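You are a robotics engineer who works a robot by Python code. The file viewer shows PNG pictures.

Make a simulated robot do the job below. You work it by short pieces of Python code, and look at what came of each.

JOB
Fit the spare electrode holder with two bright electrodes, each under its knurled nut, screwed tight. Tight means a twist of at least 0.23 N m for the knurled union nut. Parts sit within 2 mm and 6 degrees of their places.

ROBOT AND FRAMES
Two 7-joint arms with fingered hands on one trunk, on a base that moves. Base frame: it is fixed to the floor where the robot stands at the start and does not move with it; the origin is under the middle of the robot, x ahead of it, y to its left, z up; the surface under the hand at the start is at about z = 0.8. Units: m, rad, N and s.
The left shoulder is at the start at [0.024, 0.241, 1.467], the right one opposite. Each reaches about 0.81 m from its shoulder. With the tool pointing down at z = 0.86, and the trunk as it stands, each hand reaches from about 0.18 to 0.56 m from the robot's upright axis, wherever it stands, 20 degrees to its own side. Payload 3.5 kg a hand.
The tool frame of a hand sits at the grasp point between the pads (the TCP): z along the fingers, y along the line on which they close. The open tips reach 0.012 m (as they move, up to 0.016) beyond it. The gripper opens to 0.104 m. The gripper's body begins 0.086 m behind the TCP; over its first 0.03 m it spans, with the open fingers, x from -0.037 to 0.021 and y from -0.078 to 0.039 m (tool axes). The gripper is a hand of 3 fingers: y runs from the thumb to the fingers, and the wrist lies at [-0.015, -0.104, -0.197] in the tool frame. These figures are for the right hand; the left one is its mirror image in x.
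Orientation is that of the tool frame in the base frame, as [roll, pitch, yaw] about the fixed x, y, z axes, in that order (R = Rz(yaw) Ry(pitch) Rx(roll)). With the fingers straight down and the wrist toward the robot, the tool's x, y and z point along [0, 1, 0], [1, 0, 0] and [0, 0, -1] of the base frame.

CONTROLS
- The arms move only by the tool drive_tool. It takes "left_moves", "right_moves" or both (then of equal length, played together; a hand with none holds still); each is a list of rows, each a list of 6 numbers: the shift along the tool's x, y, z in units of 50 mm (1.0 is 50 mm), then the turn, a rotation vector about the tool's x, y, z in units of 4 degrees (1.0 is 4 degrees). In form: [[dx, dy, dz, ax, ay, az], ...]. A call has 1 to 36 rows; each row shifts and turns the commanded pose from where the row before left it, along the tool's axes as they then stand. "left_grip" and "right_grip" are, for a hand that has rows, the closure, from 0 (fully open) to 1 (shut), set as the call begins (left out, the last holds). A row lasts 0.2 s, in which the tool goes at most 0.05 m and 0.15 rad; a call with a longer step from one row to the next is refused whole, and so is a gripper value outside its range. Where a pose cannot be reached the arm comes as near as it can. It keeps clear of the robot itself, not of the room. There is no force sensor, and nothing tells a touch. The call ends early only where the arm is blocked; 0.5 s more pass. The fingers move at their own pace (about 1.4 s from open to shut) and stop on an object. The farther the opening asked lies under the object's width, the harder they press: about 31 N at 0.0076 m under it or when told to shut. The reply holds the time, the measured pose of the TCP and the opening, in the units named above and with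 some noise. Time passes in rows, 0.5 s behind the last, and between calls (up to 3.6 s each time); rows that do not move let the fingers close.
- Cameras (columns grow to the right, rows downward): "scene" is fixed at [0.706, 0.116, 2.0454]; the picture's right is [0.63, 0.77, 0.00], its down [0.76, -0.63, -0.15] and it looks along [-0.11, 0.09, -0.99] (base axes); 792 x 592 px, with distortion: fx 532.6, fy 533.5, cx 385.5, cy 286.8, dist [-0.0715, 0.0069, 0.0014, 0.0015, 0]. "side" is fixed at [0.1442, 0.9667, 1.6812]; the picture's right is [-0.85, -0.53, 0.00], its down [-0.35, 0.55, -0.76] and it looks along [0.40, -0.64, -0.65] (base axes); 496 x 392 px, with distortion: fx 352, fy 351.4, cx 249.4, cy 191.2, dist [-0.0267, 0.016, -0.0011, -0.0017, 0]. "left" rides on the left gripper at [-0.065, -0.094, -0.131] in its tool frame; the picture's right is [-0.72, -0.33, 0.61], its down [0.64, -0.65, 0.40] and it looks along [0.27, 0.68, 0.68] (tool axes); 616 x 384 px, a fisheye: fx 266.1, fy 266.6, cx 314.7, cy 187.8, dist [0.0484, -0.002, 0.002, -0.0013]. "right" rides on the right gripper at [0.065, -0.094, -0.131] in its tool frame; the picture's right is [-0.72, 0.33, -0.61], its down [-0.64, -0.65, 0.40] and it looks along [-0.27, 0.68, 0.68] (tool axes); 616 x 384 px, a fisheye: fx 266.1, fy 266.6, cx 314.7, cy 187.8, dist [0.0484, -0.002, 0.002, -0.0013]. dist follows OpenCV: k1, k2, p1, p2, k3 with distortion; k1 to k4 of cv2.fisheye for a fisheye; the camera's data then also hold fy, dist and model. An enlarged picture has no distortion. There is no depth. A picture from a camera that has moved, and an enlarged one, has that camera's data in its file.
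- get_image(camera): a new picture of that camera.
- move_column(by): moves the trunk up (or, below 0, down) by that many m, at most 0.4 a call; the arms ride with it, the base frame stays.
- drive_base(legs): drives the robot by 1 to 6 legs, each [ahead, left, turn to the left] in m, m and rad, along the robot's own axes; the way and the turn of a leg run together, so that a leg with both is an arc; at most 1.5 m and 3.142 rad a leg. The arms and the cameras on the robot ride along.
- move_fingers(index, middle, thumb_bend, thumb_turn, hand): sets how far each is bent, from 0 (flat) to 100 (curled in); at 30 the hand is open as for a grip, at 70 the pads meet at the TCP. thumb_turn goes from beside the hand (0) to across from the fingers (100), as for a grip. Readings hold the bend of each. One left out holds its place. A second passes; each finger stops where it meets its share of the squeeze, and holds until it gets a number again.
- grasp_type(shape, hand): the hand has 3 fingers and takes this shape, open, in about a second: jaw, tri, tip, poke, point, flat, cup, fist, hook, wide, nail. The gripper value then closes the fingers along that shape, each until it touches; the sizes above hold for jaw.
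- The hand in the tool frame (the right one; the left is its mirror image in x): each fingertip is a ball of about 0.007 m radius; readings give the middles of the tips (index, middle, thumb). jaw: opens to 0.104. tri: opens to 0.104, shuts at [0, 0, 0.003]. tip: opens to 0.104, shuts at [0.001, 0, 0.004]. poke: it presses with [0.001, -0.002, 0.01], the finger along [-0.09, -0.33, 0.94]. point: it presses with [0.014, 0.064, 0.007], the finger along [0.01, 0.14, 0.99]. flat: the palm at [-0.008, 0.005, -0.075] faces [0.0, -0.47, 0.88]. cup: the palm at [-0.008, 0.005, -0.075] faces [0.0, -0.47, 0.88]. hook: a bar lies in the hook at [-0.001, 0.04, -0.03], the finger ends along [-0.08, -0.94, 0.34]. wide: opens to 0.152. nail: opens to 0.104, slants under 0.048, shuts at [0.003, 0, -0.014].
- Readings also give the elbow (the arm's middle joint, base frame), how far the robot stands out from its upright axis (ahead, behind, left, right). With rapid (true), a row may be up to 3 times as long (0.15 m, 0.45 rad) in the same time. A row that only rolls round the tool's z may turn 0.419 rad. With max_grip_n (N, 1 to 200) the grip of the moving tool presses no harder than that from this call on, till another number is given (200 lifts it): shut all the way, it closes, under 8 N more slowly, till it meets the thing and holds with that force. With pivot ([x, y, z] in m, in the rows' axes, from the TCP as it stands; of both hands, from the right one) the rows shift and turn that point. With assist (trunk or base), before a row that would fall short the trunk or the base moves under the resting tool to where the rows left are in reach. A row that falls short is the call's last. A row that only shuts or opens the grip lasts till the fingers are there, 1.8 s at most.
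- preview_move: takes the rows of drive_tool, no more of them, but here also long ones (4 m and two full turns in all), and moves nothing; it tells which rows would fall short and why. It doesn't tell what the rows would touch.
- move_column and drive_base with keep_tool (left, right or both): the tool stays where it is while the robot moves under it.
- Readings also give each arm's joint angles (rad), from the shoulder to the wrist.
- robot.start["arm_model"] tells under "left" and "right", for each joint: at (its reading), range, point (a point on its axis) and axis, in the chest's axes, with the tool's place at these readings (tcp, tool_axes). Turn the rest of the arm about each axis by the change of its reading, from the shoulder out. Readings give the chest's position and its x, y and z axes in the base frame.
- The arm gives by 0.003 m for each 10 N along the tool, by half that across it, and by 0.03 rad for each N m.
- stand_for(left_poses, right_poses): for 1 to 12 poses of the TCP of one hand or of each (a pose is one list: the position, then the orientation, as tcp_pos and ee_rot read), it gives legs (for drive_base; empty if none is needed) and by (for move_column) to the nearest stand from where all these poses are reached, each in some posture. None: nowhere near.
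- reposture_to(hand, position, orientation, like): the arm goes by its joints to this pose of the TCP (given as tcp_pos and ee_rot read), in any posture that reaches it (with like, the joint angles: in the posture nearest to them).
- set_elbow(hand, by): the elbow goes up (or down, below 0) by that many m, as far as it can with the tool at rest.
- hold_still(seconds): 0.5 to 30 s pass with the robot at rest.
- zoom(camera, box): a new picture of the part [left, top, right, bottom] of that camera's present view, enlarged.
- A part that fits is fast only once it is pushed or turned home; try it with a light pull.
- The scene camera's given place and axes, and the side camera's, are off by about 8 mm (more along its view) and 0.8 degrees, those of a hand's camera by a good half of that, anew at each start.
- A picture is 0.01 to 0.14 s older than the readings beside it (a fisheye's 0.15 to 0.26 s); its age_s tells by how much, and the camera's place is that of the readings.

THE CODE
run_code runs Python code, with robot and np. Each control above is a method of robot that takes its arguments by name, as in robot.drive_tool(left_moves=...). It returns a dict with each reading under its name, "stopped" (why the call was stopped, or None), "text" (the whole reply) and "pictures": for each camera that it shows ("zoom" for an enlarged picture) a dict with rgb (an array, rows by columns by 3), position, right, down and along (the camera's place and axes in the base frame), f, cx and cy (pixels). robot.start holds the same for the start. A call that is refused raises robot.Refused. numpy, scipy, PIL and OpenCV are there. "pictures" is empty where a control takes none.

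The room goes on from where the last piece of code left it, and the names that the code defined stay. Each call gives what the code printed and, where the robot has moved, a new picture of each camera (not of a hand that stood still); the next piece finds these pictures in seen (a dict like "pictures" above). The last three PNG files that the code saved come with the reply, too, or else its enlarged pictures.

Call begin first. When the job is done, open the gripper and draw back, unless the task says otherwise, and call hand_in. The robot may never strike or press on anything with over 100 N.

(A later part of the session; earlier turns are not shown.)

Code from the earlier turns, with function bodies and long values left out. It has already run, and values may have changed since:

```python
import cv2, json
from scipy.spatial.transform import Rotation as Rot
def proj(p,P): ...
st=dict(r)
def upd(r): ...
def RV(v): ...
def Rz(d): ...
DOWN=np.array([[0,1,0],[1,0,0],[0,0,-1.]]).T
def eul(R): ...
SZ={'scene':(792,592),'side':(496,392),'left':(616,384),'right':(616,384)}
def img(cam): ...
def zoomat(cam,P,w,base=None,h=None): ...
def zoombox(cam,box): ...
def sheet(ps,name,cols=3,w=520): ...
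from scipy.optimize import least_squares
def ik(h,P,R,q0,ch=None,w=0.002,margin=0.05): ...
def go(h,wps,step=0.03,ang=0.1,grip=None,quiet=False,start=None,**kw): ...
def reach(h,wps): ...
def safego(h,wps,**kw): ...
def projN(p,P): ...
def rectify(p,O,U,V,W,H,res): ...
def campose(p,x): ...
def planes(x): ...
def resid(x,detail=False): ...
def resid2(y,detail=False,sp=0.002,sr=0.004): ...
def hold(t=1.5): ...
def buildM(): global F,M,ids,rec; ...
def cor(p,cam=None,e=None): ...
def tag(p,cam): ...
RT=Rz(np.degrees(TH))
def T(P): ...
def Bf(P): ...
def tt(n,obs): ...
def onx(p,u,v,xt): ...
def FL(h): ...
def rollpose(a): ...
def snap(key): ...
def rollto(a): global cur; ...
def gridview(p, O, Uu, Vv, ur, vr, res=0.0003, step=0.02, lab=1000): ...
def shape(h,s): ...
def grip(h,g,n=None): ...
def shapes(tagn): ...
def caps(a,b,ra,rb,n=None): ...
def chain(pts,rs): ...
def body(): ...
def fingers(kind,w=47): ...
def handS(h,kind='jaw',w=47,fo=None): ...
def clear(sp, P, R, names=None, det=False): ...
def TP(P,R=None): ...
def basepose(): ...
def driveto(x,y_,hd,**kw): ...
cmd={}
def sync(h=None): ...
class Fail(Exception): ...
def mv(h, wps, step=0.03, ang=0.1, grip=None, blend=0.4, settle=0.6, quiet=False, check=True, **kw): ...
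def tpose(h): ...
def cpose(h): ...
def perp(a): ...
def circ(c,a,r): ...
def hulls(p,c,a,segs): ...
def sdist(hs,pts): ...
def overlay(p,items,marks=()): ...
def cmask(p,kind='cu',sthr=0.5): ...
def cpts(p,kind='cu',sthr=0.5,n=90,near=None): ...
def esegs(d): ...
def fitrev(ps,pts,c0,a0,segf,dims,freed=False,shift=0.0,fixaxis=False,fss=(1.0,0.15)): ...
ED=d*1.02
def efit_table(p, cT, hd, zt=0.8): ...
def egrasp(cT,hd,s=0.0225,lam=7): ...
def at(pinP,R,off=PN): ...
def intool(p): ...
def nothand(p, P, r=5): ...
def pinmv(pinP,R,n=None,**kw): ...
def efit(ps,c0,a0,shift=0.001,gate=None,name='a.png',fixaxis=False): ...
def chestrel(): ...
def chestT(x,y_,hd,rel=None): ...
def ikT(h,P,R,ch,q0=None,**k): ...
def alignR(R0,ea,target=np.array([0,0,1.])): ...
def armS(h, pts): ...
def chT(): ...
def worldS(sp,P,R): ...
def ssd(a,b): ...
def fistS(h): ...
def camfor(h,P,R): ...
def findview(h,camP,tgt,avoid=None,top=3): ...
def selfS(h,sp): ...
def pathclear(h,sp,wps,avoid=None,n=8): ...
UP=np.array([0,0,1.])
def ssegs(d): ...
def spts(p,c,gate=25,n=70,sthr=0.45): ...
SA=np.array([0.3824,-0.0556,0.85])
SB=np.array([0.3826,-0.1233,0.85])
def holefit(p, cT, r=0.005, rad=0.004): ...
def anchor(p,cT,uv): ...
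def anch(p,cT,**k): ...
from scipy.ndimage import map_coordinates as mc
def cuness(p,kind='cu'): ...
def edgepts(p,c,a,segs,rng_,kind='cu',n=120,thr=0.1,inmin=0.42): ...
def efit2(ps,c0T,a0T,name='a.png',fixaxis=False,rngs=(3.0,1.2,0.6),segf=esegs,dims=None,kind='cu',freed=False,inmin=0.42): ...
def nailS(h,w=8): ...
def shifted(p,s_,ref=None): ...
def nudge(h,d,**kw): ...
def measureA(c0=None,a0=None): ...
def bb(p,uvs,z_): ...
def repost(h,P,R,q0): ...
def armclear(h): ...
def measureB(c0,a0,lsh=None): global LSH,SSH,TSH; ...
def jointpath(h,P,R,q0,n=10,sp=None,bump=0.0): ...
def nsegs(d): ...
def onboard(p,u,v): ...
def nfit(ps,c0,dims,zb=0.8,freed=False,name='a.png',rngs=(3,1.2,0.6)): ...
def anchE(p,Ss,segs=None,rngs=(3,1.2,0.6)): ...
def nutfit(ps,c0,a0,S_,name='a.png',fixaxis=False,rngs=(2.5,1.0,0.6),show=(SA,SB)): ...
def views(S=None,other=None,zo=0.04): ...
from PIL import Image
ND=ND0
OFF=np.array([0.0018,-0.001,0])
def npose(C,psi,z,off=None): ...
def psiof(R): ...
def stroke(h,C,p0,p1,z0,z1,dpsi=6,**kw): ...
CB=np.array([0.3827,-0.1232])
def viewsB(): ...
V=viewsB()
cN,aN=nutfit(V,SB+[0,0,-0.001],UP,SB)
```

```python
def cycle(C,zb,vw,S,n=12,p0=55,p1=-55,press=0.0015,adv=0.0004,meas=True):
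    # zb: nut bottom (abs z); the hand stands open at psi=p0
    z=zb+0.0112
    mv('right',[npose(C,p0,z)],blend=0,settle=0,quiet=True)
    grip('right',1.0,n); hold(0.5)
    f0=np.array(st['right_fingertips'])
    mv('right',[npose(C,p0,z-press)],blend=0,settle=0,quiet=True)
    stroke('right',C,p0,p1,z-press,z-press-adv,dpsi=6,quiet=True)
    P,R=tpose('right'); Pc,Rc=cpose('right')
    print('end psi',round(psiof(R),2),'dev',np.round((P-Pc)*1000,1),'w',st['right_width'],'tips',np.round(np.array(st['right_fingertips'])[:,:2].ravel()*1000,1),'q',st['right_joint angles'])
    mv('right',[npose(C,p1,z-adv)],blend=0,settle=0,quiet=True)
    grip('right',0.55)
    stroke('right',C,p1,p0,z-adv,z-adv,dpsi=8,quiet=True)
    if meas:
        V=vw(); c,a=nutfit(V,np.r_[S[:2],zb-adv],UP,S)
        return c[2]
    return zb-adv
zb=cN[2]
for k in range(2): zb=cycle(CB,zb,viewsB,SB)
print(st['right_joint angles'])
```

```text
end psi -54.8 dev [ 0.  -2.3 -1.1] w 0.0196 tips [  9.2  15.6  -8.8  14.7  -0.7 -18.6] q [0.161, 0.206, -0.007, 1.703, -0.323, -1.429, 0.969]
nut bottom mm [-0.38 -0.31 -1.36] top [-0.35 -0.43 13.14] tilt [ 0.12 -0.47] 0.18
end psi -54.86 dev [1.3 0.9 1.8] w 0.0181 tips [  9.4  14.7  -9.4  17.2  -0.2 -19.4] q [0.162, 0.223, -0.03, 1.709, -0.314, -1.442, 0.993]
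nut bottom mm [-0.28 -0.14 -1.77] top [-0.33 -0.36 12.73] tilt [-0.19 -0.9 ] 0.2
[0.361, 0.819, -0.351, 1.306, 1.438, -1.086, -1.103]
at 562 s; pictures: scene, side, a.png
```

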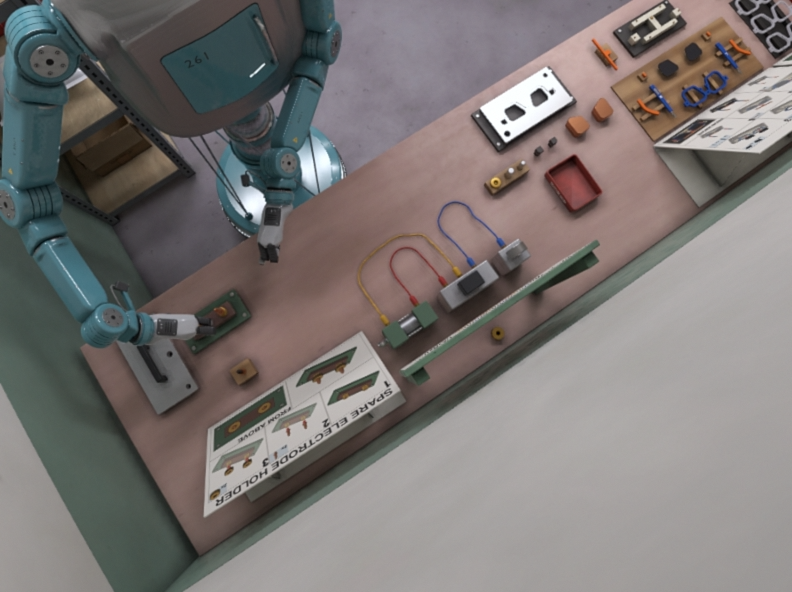

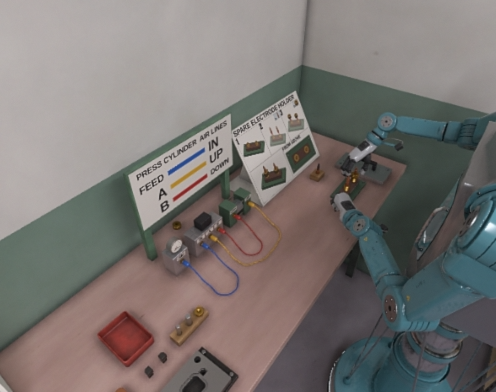

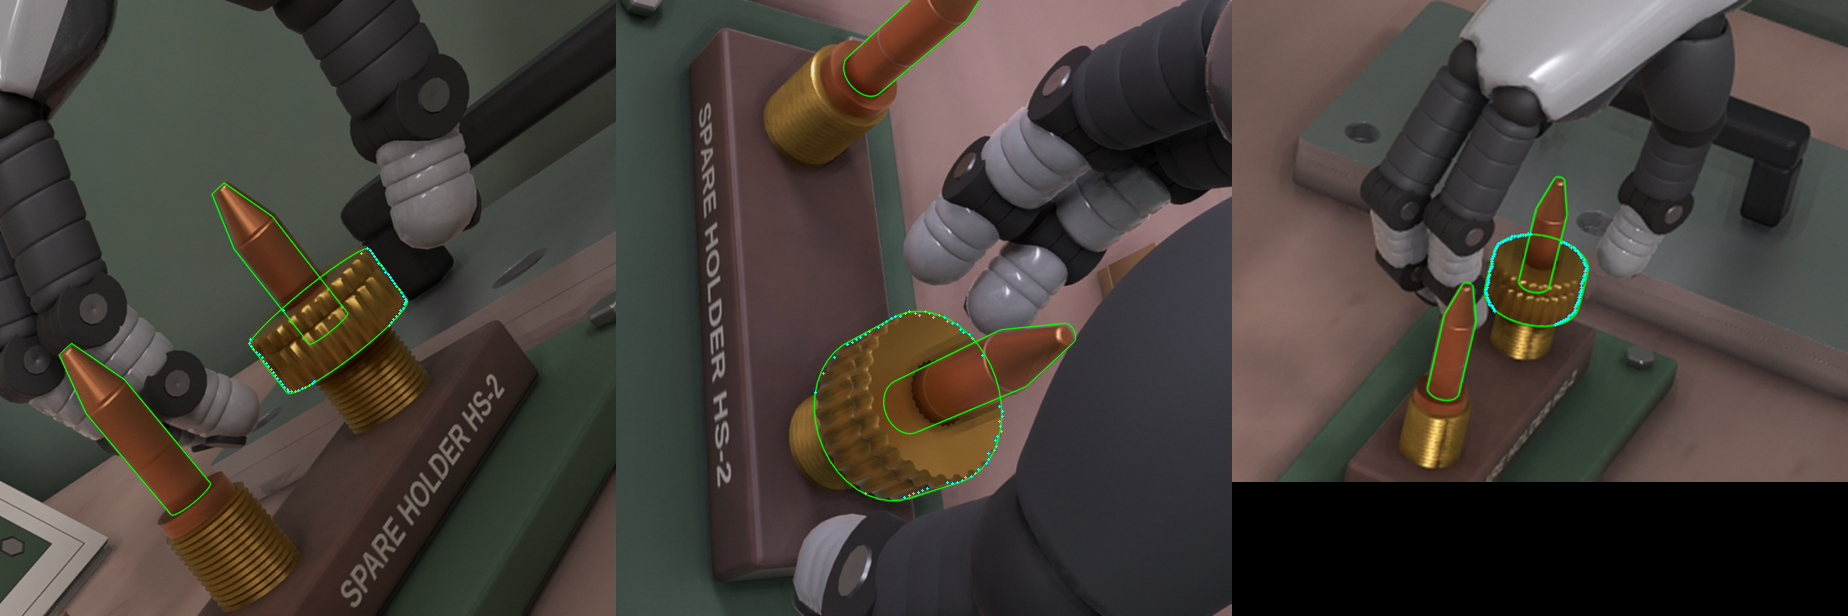

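```python
for k in range(5):
    z1=cycle(CB,zb,viewsB,SB,press=0.0008)
    d=zb-z1; zb=z1
    print('adv',round(d*1000,2),st['right_joint angles'],T(st['right_elbow']))
    if d<0.00015: break
```

```text
end psi -54.85 dev [-0.7 -0.   2. ] w 0.019 tips [  9.1  17.7  -8.4  14.2   0.5 -18.8] q [0.164, 0.26, -0.059, 1.712, -0.283, -1.457, 1.023]
nut bottom mm [-0.41 -0.33 -2.19] top [-0.41 -0.33 12.31] tilt [-0.02  0.01] 0.17
adv 0.42 [0.368, 0.836, -0.384, 1.304, 1.466, -1.065, -1.107] [ 0.0634 -0.2088  1.1166]
end psi -54.8 dev [-0.2  1.3  1.9] w 0.0196 tips [ 11.   16.7  -7.4  17.2   2.5 -18.7] q [0.164, 0.288, -0.089, 1.714, -0.26, -1.463, 1.058]
nut bottom mm [-0.46 -0.42 -2.64] top [-0.47 -0.42 11.86] tilt [-0.05  0.  ] 0.19
adv 0.45 [0.382, 0.852, -0.419, 1.3, 1.492, -1.051, -1.107] [ 0.0642 -0.211   1.1207]
end psi -55.32 dev [-1.5  0.4  0.7] w 0.021 tips [  8.8  18.1  -8.1  15.6   1.  -17.6] q [0.162, 0.33, -0.129, 1.719, -0.236, -1.475, 1.108]
nut bottom mm [-0.11 -0.09 -3.22] top [-0.12 -0.23 11.27] tilt [-0.01 -0.52] 0.22
adv 0.58 [0.393, 0.878, -0.469, 1.312, 1.52, -1.016, -1.098] [ 0.0637 -0.2154  1.1292]
end psi -54.69 dev [1.  2.8 2.9] w 0.019 tips [  9.7  16.3  -7.7  17.3   1.9 -17.7] q [0.173, 0.374, -0.176, 1.719, -0.197, -1.478, 1.15]
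nut bottom mm [ 0.01 -0.08 -3.7 ] top [-0.01 -0.27 10.8 ] tilt [-0.08 -0.73] 0.18
adv 0.48 [0.407, 0.899, -0.51, 1.314, 1.552, -0.993, -1.1] [ 0.062  -0.22    1.1294]
end psi -54.63 dev [0.4 1.3 3.6] w 0.0179 tips [  9.2  17.2  -7.1  18.    2.9 -17.8] q [0.178, 0.412, -0.213, 1.723, -0.171, -1.485, 1.192]
nut bottom mm [-0.17 -0.41 -4.11] top [-0.22 -0.49 10.39] tilt [-0.19 -0.32] 0.22
adv 0.41 [0.422, 0.92, -0.555, 1.319, 1.581, -0.965, -1.093] [ 0.0673 -0.2237  1.1358]
at 629 s; pictures: scene, right, side, a.png
```

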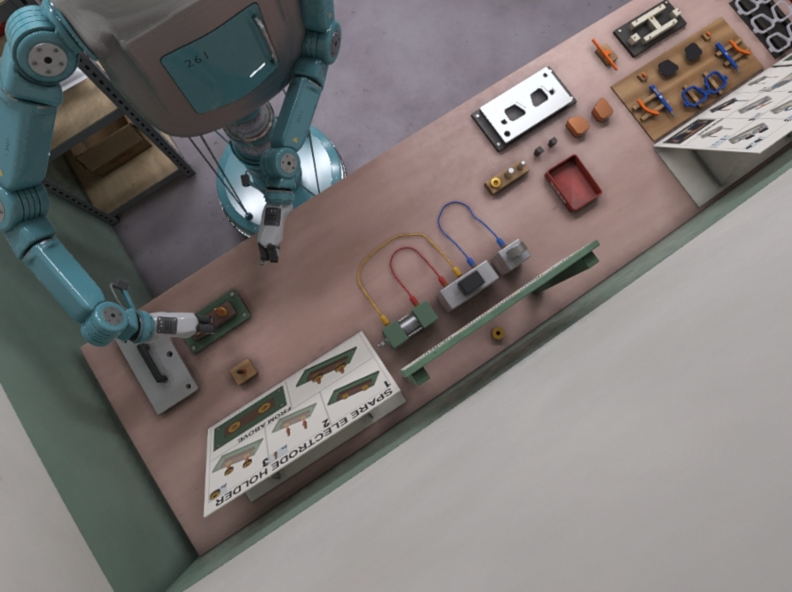

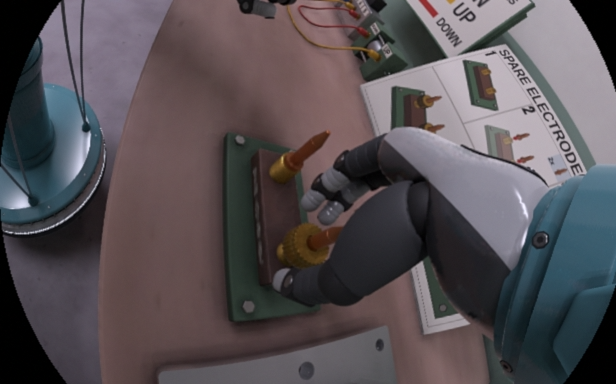

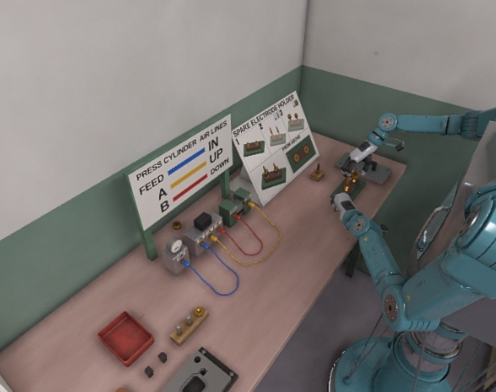

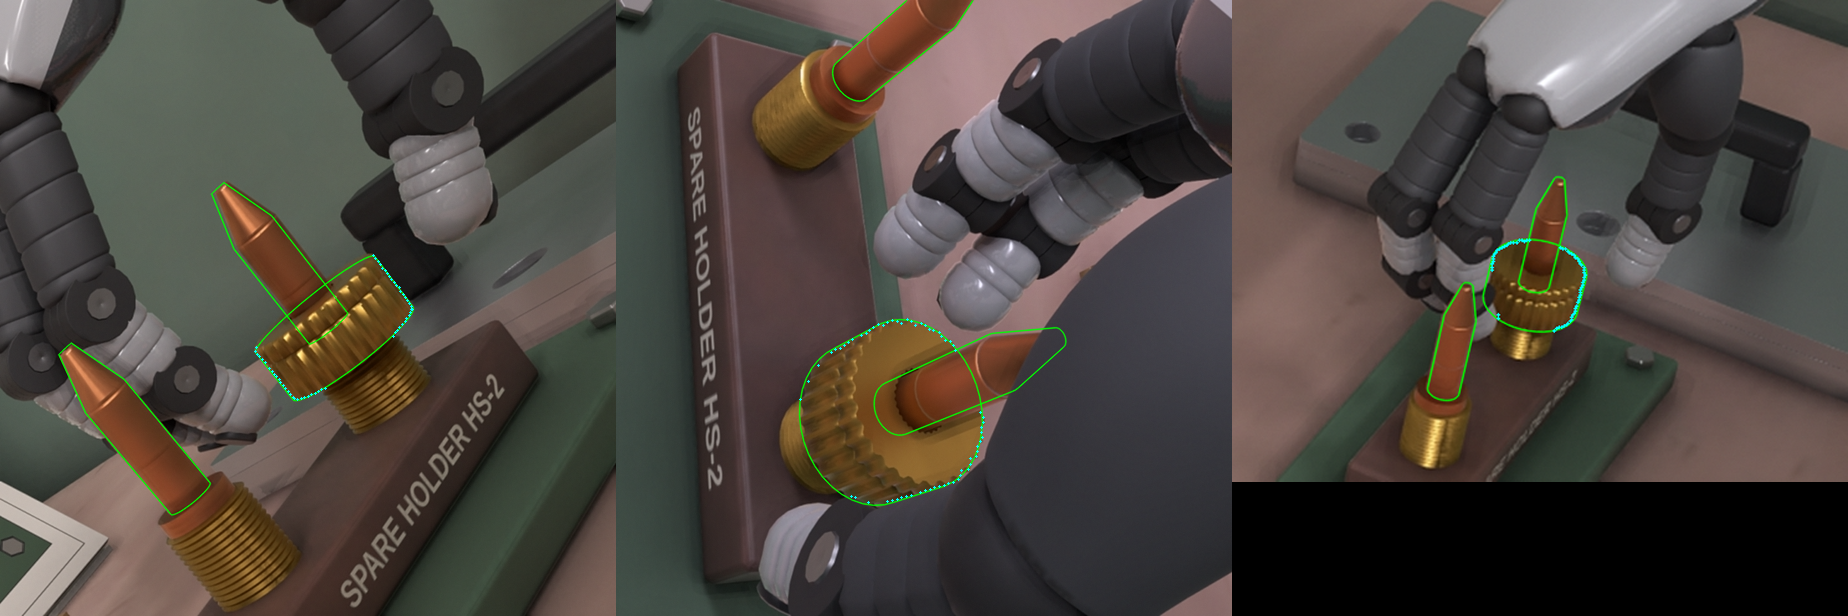

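```python
def avgpose(h,n=3):
    Ps=[];Rs=[]
    for i in range(n):
        hold(0.5); P,R=tpose(h); Ps.append(P); Rs.append(R)
    return np.mean(Ps,0),Rot.from_matrix(np.array(Rs)).mean().as_matrix()
def recal(h,n=3,k=1.0):
    P,R=avgpose(h,n); Pc,Rc=cpose(h)
    e=P-Pc; er=Rot.from_matrix(R@Rc.T).as_rotvec()
    cmd[h]=(Bf(Pc+k*e),RT@RV(k*er)@Rc)
    return np.round(e*1000,1),np.round(np.degrees(er),2)
print(recal('right'))
mv('right',[npose(CB,55,zb+0.0112)],blend=0)
r=upd(robot.set_elbow(hand='right',by=-0.04)); print(r['text'].split('\n')[0]); print(st['right_joint angles'],T(st['right_elbow']))
print(recal('right'))
mv('right',[npose(CB,55,zb+0.0112)],blend=0)
V=viewsB(); c,a=nutfit(V,np.r_[SB[:2],zb],UP,SB)
```

```text
(array([-5.9,  1.3,  3.2]), array([-0.04,  0.1 ,  0.21]))
right T [ 0.3852 -0.1243  0.8565] dev mm [ 0.4 -0.9 -0.6] deg [-0.04  0.1   0.21] w 0.047 q [0.449, 0.894, -0.56, 1.267, 1.58, -0.977, -1.122] elbT [ 0.0728 -0.219   1.1334]
time_s: 632.7
[0.344, 0.719, -0.208, 1.272, 1.328, -1.182, -1.147] [ 0.0636 -0.1876  1.0947]
(array([ 0.4, -1. , -0.5]), array([-0.04,  0.1 ,  0.21]))
right T [ 0.3854 -0.1217  0.8572] dev mm [0.6 1.7 0.1] deg [-0.01 -0.07 -0.31] w 0.047 q [0.333, 0.723, -0.206, 1.29, 1.323, -1.176, -1.127] elbT [ 0.0619 -0.185   1.0954]
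nut bottom mm [-0.24 -0.24 -4.03] top [-0.34 -0.24 10.47] tilt [-0.36  0.  ] 0.19
at 635 s; pictures: scene, right, side, a.png
```

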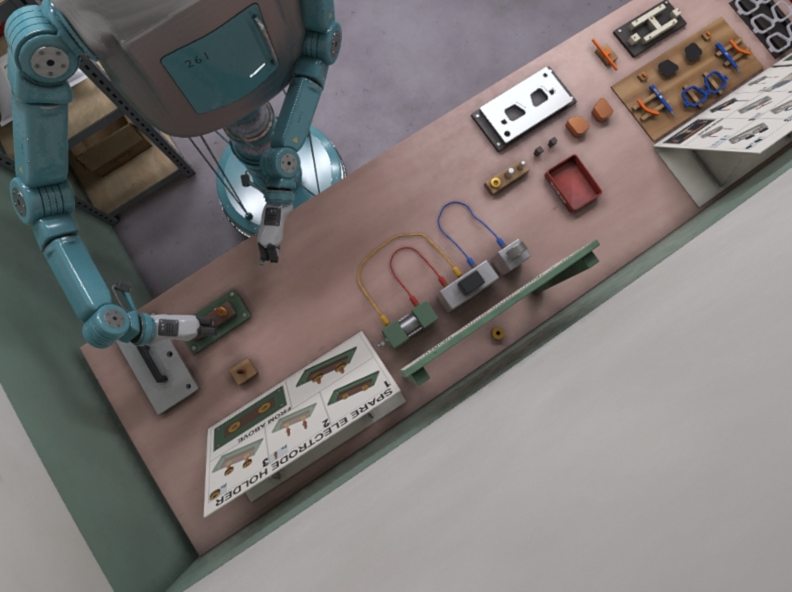

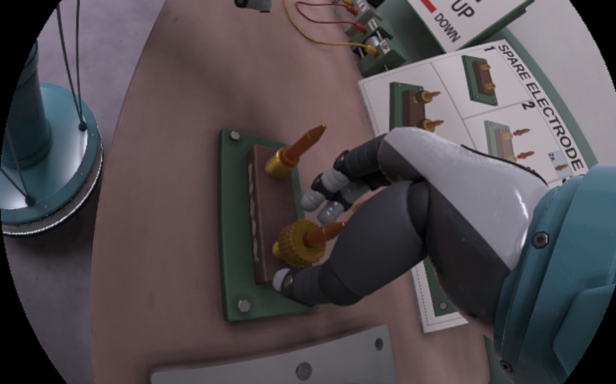

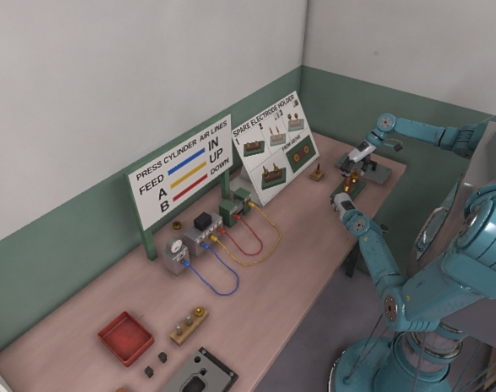

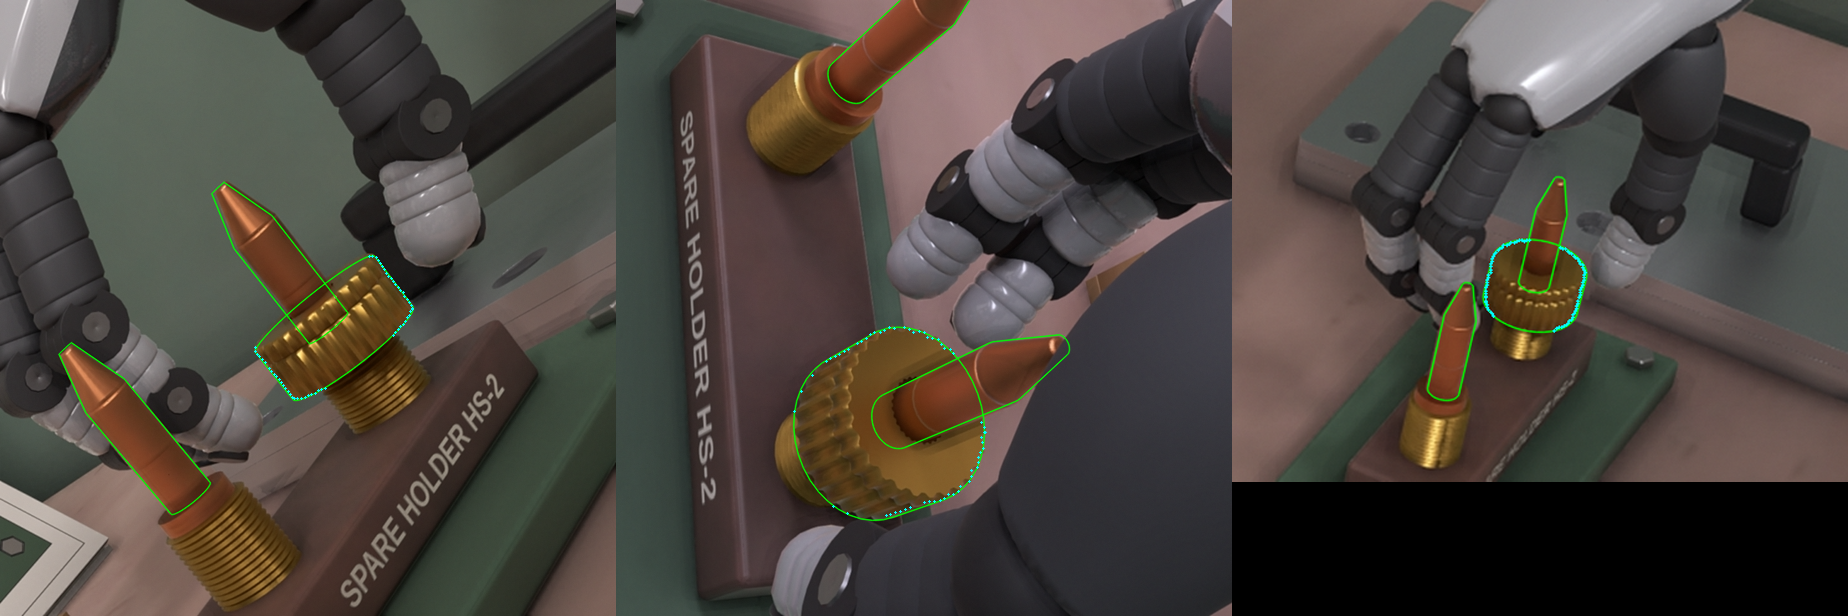

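```python
def screw(C,zb,vw,S,N,**kw):
    for k in range(N):
        z1=cycle(C,zb,vw,S,press=0.0005,adv=0.00046,**kw)
        d=zb-z1; zb=z1
        e=recal('right',1,0.7)
        print('adv',round(d*1000,2),'drift',e,st['right_joint angles'])
        if d<0.00025: break
    return zb
zb=screw(CB,zb,viewsB,SB,5)
```

```text
end psi -55.26 dev [ 1.7 -0.4 -0.2] w 0.0193 tips [  9.5  15.8 -10.7  13.8  -0.1 -18.4] q [0.164, 0.208, -0.019, 1.696, -0.33, -1.431, 0.99]
nut bottom mm [-0.1  -0.22 -4.59] top [-0.11 -0.44  9.91] tilt [-0.03 -0.84] 0.21
adv 0.48 drift (array([ 0.5,  2.4, -0.6]), array([ 0.02, -0.43, -0.08])) [0.358, 0.799, -0.34, 1.299, 1.424, -1.082, -1.108]
end psi -55.43 dev [ 2.2 -0.1  0.7] w 0.0185 tips [  8.7  13.8  -9.6  15.    0.3 -21.5] q [0.171, 0.257, -0.063, 1.691, -0.288, -1.45, 1.038]
nut bottom mm [-0.41 -0.12 -4.84] top [-0.32 -0.32  9.66] tilt [ 0.33 -0.77] 0.2
adv 0.25 drift (array([-1. ,  0.5,  1.3]), array([-0.09,  0.13, -0.02])) [0.374, 0.819, -0.38, 1.286, 1.454, -1.066, -1.112]
at 664 s; pictures: scene, side, a.png
```

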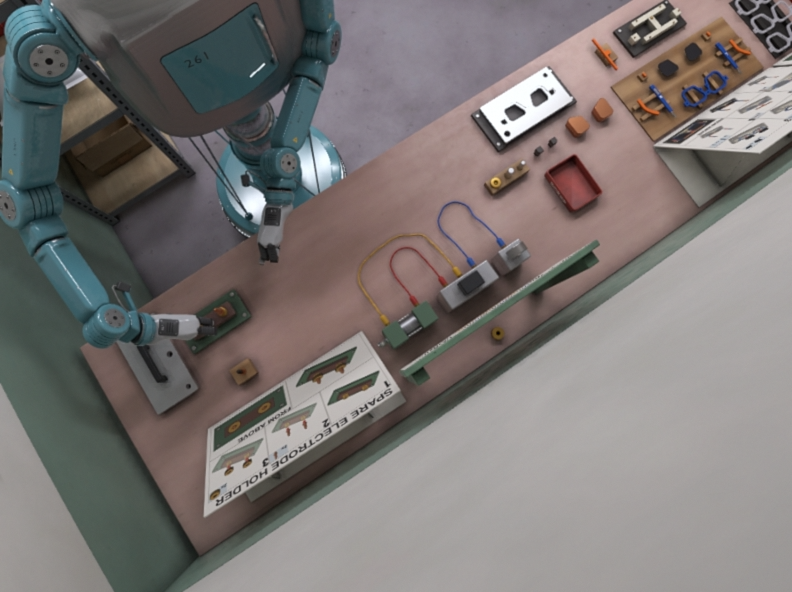

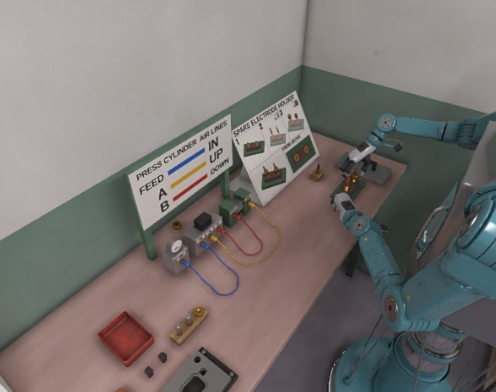

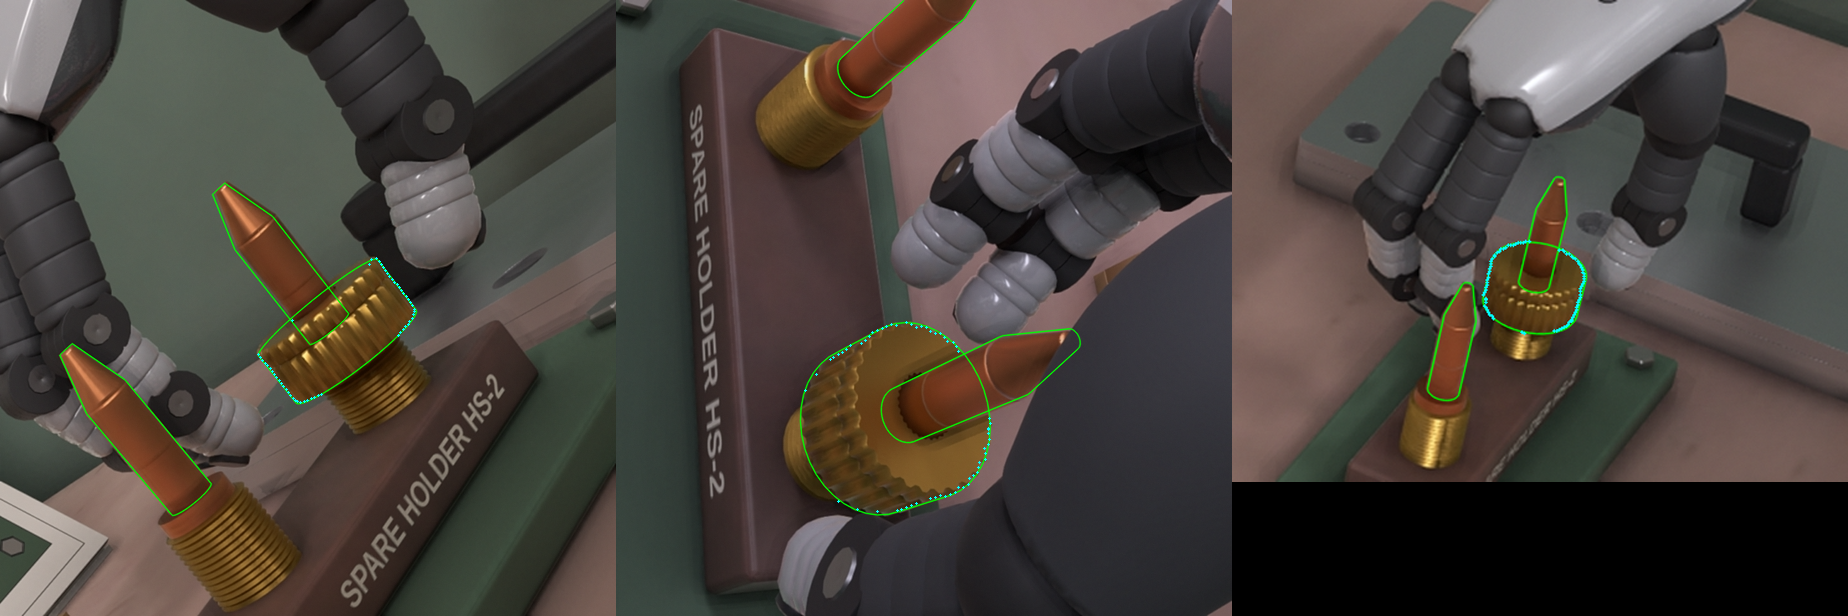

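```python
zb=screw(CB,zb,viewsB,SB,2)
```

```text
end psi -55.26 dev [ 0.3 -0.7  1.2] w 0.0173 tips [  8.2  16.2 -10.1  13.   -0.1 -20.7] q [0.164, 0.286, -0.091, 1.696, -0.269, -1.45, 1.068]
nut bottom mm [-0.5   0.06 -5.14] top [-0.2  -0.47  9.35] tilt [ 1.16 -2.08] 0.21
adv 0.3 drift (array([-1. ,  0.7,  0.9]), array([-0.09, -0.07, -0.02])) [0.387, 0.846, -0.429, 1.292, 1.489, -1.035, -1.107]
end psi -55.2 dev [ 0.6 -0.9  1.3] w 0.017 tips [  9.5  14.3  -7.9  15.7   1.7 -19.6] q [0.178, 0.332, -0.14, 1.689, -0.23, -1.468, 1.115]
nut bottom mm [-0.7   0.7  -5.22] top [-0.08 -0.13  9.25] tilt [ 2.43 -3.28] 0.2
adv 0.08 drift (array([-0.3,  1.8,  0.2]), array([-0.07,  0.26,  0.1 ])) [0.403, 0.857, -0.464, 1.281, 1.513, -1.023, -1.112]
at 692 s; pictures: scene, side, a.png
```

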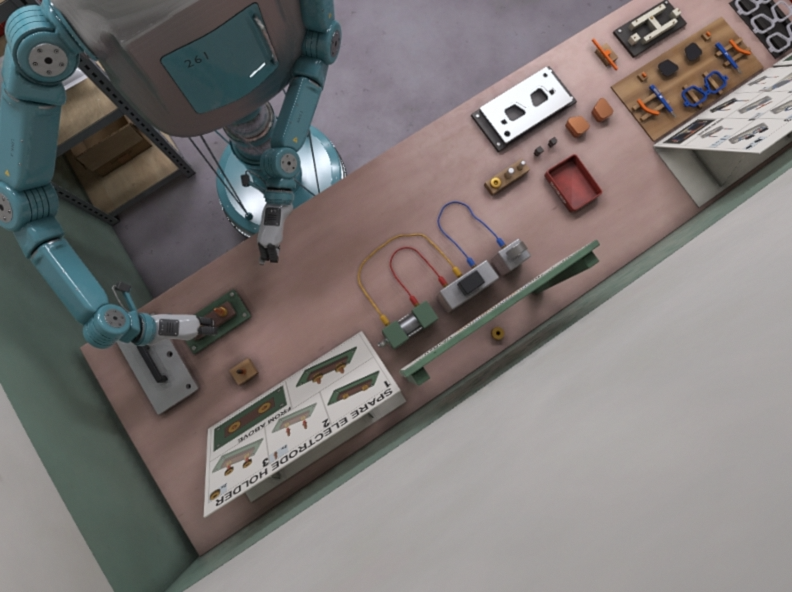

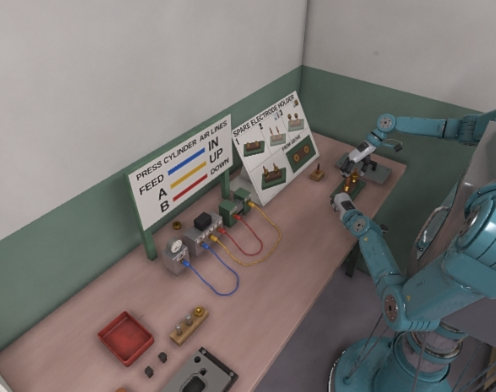

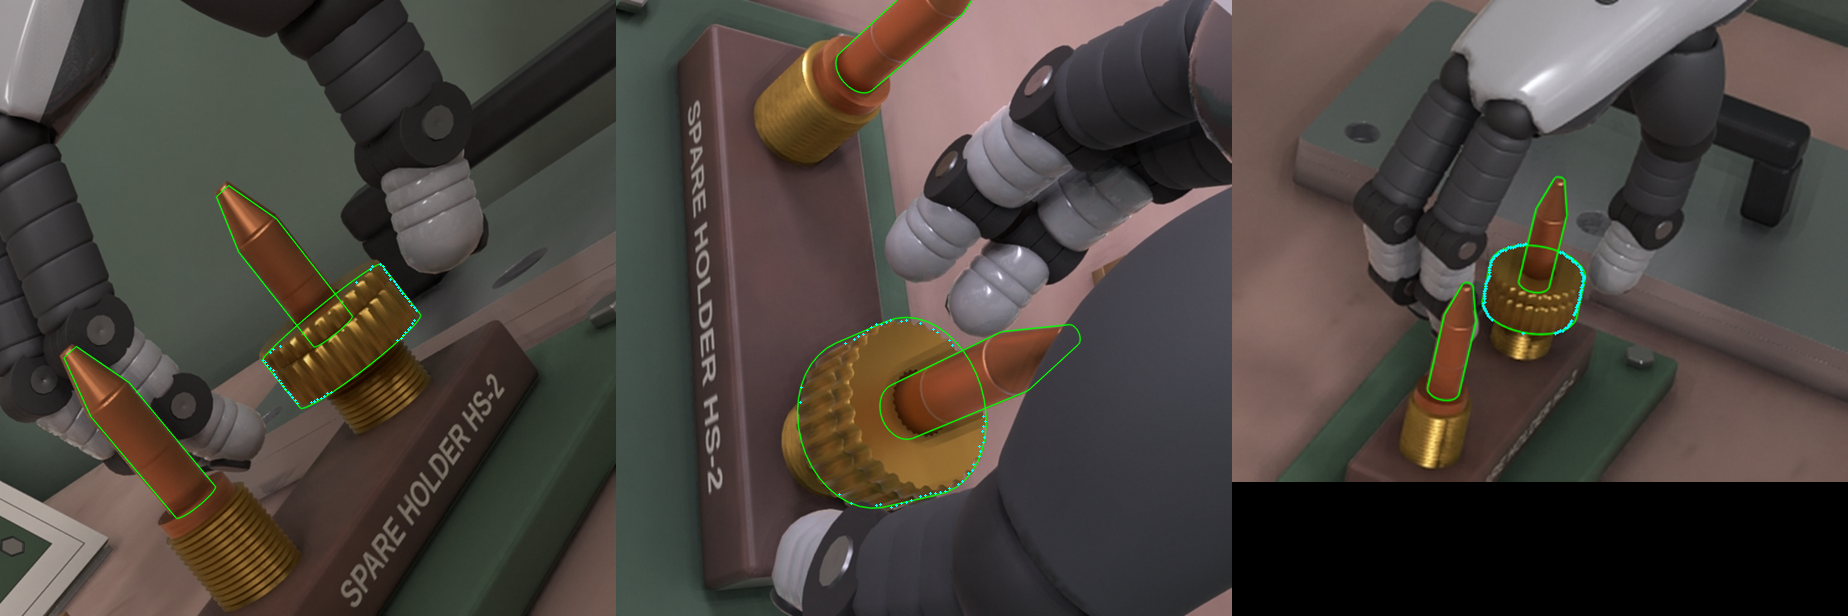

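```python
def boxat(cam,P,w):
    u,v=proj(img(cam),P); W,H=SZ[cam]
    l=int(np.clip(u-w/2,0,W-w)); t=int(np.clip(v-w/2,0,H-w)); return [l,t,l+w,t+w]
class ZM:
    def __init__(s,S,anchors):
        s.S=S
        s.bl=boxat('left',Bf(S+[0,0.01,0.012]),100); s.bs=boxat('side',Bf(S+[0,0,0.015]),36)
        s.wl=anchE(zoombox('left',s.bl),anchors); s.ws=shifted(zoombox('side',s.bs),SSH)
    def get(s):
        a=dict(s.wl); a['rgb']=zoombox('left',s.bl)['rgb']; b=dict(s.ws); b['rgb']=zoombox('side',s.bs)['rgb']
        for d in (a,b):
            for k in list(d):
                if k not in ('rgb','position','right','down','along','f','cx','cy','fy','dist','model','cam','shift','age_s'): print('extra',k)
        return [a,b]
    def z(s,z0,name='a.png'):
        out=[];ims=[]
        for p in s.get():
            c=Bf(np.r_[s.S[:2],z0])
            k=p['f']/np.linalg.norm(c-p['position'])
            b1=np.cross(UP,c-p['position']); b1/=np.linalg.norm(b1)
            for rg in (1.5,0.7):
                P=edgepts(p,c,UP,nsegs(ND),max(2,rg*1e-3*k),'br',n=150,inmin=0.33,thr=0.13)
                f=lambda x:(sdist(hulls(p,c+x[0]*UP+x[1]*b1,UP,nsegs(ND)),P)-0.5)/k*1000
                jac=lambda x:np.array([(f(x+np.eye(2)[i]*2e-5)-f(x))/2e-5 for i in range(2)]).T
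                x=least_squares(f,np.zeros(2),jac=jac,loss='cauchy',f_scale=0.25,x_scale=1e-3).x
                c=c+x[0]*UP+x[1]*b1
            out.append(c[2]); ims.append(overlay(p,[(c,UP,nsegs(ND)),(Bf(s.S),UP,esegs(ED)[2:])],P))
        if name: sheet(ims,name,cols=2,w=616)
        print('nut z mm',np.round((np.array(out)-s.S[2])*1000,2))
        return np.array(out)
zm=ZM(SB,[SA]); zz=zm.z(SB[2]-0.0057)
for k in range(2):
    cycle(CB,zz[1],None,SB,press=0.0005,adv=0.00046,meas=False); print(recal('right',1,0.7))
    zz=zm.z(zz[1]-0.0003)
```

```text
extra tcp
extra cor
extra cor
nut z mm [-5.71 -5.89]
end psi -55.14 dev [0.4 0.7 0.7] w 0.0166 tips [  8.9  15.8  -9.1  15.2  -1.6 -20.5] q [0.178, 0.353, -0.161, 1.691, -0.216, -1.471, 1.134]
(array([ 0.1, -0.3, -0.1]), array([ 0.22, -0.15, -0.13]))
extra tcp
extra cor
extra cor
nut z mm [-6.14 -6.33]
end psi -54.8 dev [-0.5 -0.3  1.2] w 0.0188 tips [ 10.   16.7  -9.3  15.1  -2.6 -18.3] q [0.18, 0.401, -0.206, 1.7, -0.176, -1.48, 1.178]
(array([-1.3,  1.7,  2.3]), array([ 0.01, -0.15,  0.04]))
extra tcp
extra cor
extra cor
nut z mm [-6.35 -6.56]
at 721 s; pictures: scene, side, a.png
```

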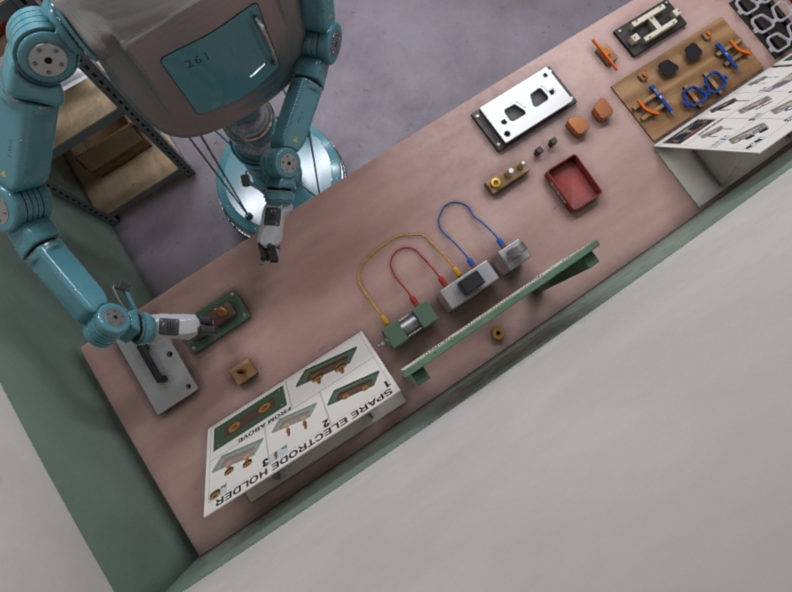

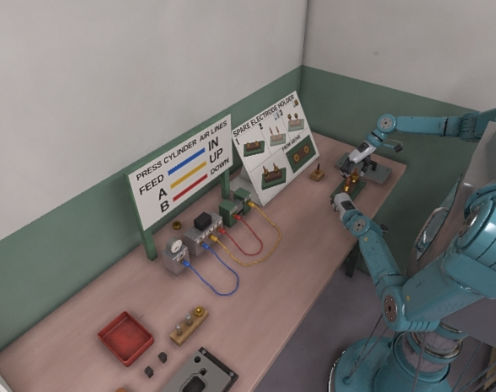

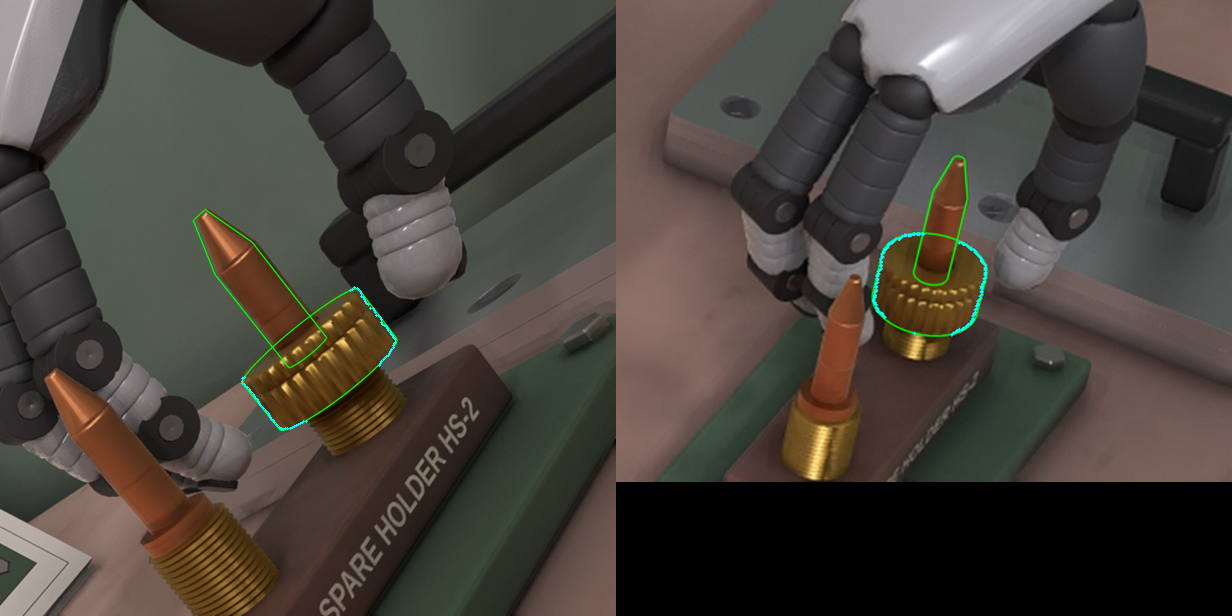

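```python
def _get(s):
    a=dict(s.wl); a['rgb']=zoombox('left',s.bl)['rgb']; b=dict(s.ws); b['rgb']=zoombox('side',s.bs)['rgb']; return [a,b]
ZM.get=_get
def knurl(p,S,zb,hs=(0.003,0.0045,0.006,0.0075),span=40):
    d=T(p['position'])-S; a0=np.arctan2(d[1],d[0])
    an=a0+np.radians(np.arange(-span,span,0.25))
    g=p['rgb'].astype(float).sum(2); prof=0
    for h_ in hs:
        pts=np.c_[S[0]+0.0145*np.cos(an),S[1]+0.0145*np.sin(an),np.full(len(an),zb+h_)]
        uv=np.array([proj(p,Bf(q)) for q in pts])
        prof=prof+mc(g,uv[:,::-1].T,order=1)
    prof=np.log(prof+20); prof-=np.polyval(np.polyfit(an-a0,prof,3),an-a0)
    return an,prof*np.hanning(len(an))
pl,ps_=zm.get()
an,pr=knurl(pl,SB,zz[0])
print([(N,round(abs((pr*np.exp(-1j*N*an)).sum()),1)) for N in range(20,50,2)])
```

```text
[(20, np.float64(2.9)), (22, np.float64(4.5)), (24, np.float64(4.8)), (26, np.float64(3.4)), (28, np.float64(2.1)), (30, np.float64(3.6)), (32, np.float64(4.6)), (34, np.float64(3.9)), (36, np.float64(2.2)), (38, np.float64(0.8)), (40, np.float64(0.2)), (42, np.float64(0.2)), (44, np.float64(0.6)), (46, np.float64(1.2)), (48, np.float64(2.2))]
at 721 s; pictures: 1413_zoom.png, 1414_zoom.png
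```

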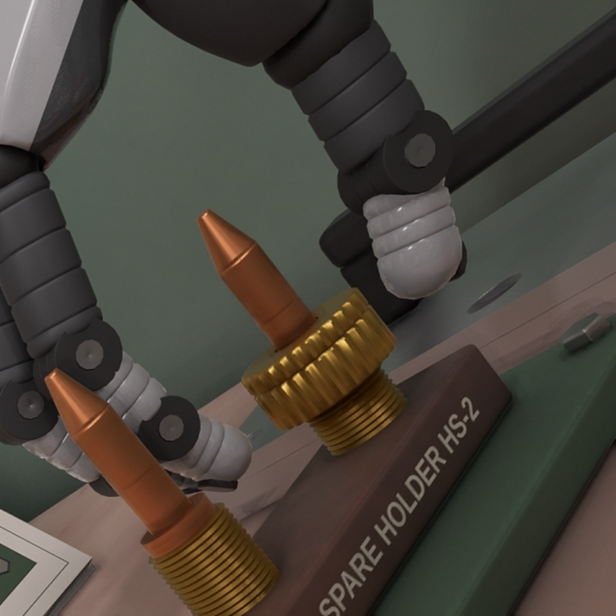

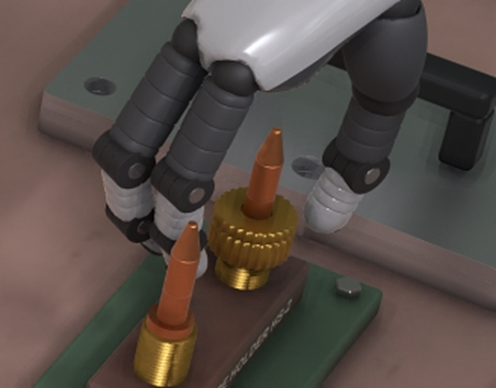

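```python
def unwrap(p,S,zb,span=70,H=(0.0005,0.0145)):
    d=T(p['position'])-S; a0=np.arctan2(d[1],d[0])
    an=a0+np.radians(np.arange(-span,span,0.2)); zs=np.linspace(H[1],H[0],40)
    A,Z=np.meshgrid(an,zs)
    pts=np.stack([S[0]+0.0145*np.cos(A),S[1]+0.0145*np.sin(A),zb+Z],-1).reshape(-1,3)
    X=pts@RT.T-p['position']
    uv=np.c_[p['cx']+p['f']*(X@p['right'])/(X@p['along']),p['cy']+p['f']*(X@p['down'])/(X@p['along'])]
    return np.stack([mc(p['rgb'][...,i].astype(float),uv[:,::-1].T,order=1).reshape(A.shape) for i in range(3)],-1).astype(np.uint8)
def strip(zm,zb,lab=''):
    a=dict(zm.wl); a['rgb']=zoombox('left',zm.bl)['rgb']
    s=unwrap(a,zm.S,zb); s=np.clip(s*1.5,0,255).astype(np.uint8); s=np.ascontiguousarray(s)
    cv2.putText(s,lab,(2,14),cv2.FONT_HERSHEY_SIMPLEX,0.45,(255,255,255),1)
    return s
def twist(C,zm,zb,n,p0,steps,dp,name='a.png'):
    z=zb+0.0112
    stroke('right',C,psiof(cpose('right')[1]),p0,z,z,dpsi=8,quiet=True) if abs(psiof(cpose('right')[1])-p0)>2 else None
    recal('right',1,0.8); mv('right',[npose(C,p0,z)],blend=0,quiet=True)
    S_=[strip(zm,zb,'open')]
    grip('right',1.0,n); hold(0.8); S_.append(strip(zm,zb,'grip'))
    print('grip',round(psiof(tpose('right')[1])-p0,2),st['right_fingertips'])
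    for k in range(1,steps+1):
        mv('right',[npose(C,p0-dp*k,z)],blend=0,quiet=True)
        lag=psiof(tpose('right')[1])-(p0-dp*k)
        print(k,'lag',round(lag,2),np.round(np.array(st['right_fingertips'])[:,:2].ravel()*1000,1))
        S_.append(strip(zm,zb,'%d'%(dp*k)))
    grip('right',0.55); hold(0.5); S_.append(strip(zm,zb,'open'))
    print('open lag',round(psiof(tpose('right')[1])-(p0-dp*steps),2))
    Image.fromarray(np.vstack(S_)).resize((1400,80*len(S_))).save(name)
    return S_
S1=twist(CB,zm,zz[0],12,55,6,3)
```

```text
grip 0.04 [[0.0101, 0.0139, 0.0041], [-0.0094, 0.0142, 0.0033], [0.0, -0.022, 0.0038]]
1 lag 0.17 [  9.6  13.   -9.4  14.2  -0.2 -21.9]
2 lag 0.37 [  9.6  13.   -9.4  14.2  -1.3 -21. ]
3 lag 0.56 [  8.7  13.2  -9.4  14.2  -1.9 -22.1]
4 lag 0.24 [  8.7  13.2  -9.4  14.2   3.1 -19.8]
5 lag 0.49 [  8.7  13.2  -9.   14.6   2.3 -20.2]
6 lag 0.62 [  9.4  12.   -9.   14.6   1.5 -21.5]
open lag 0.39
at 734 s; pictures: scene, right, side, a.png
```

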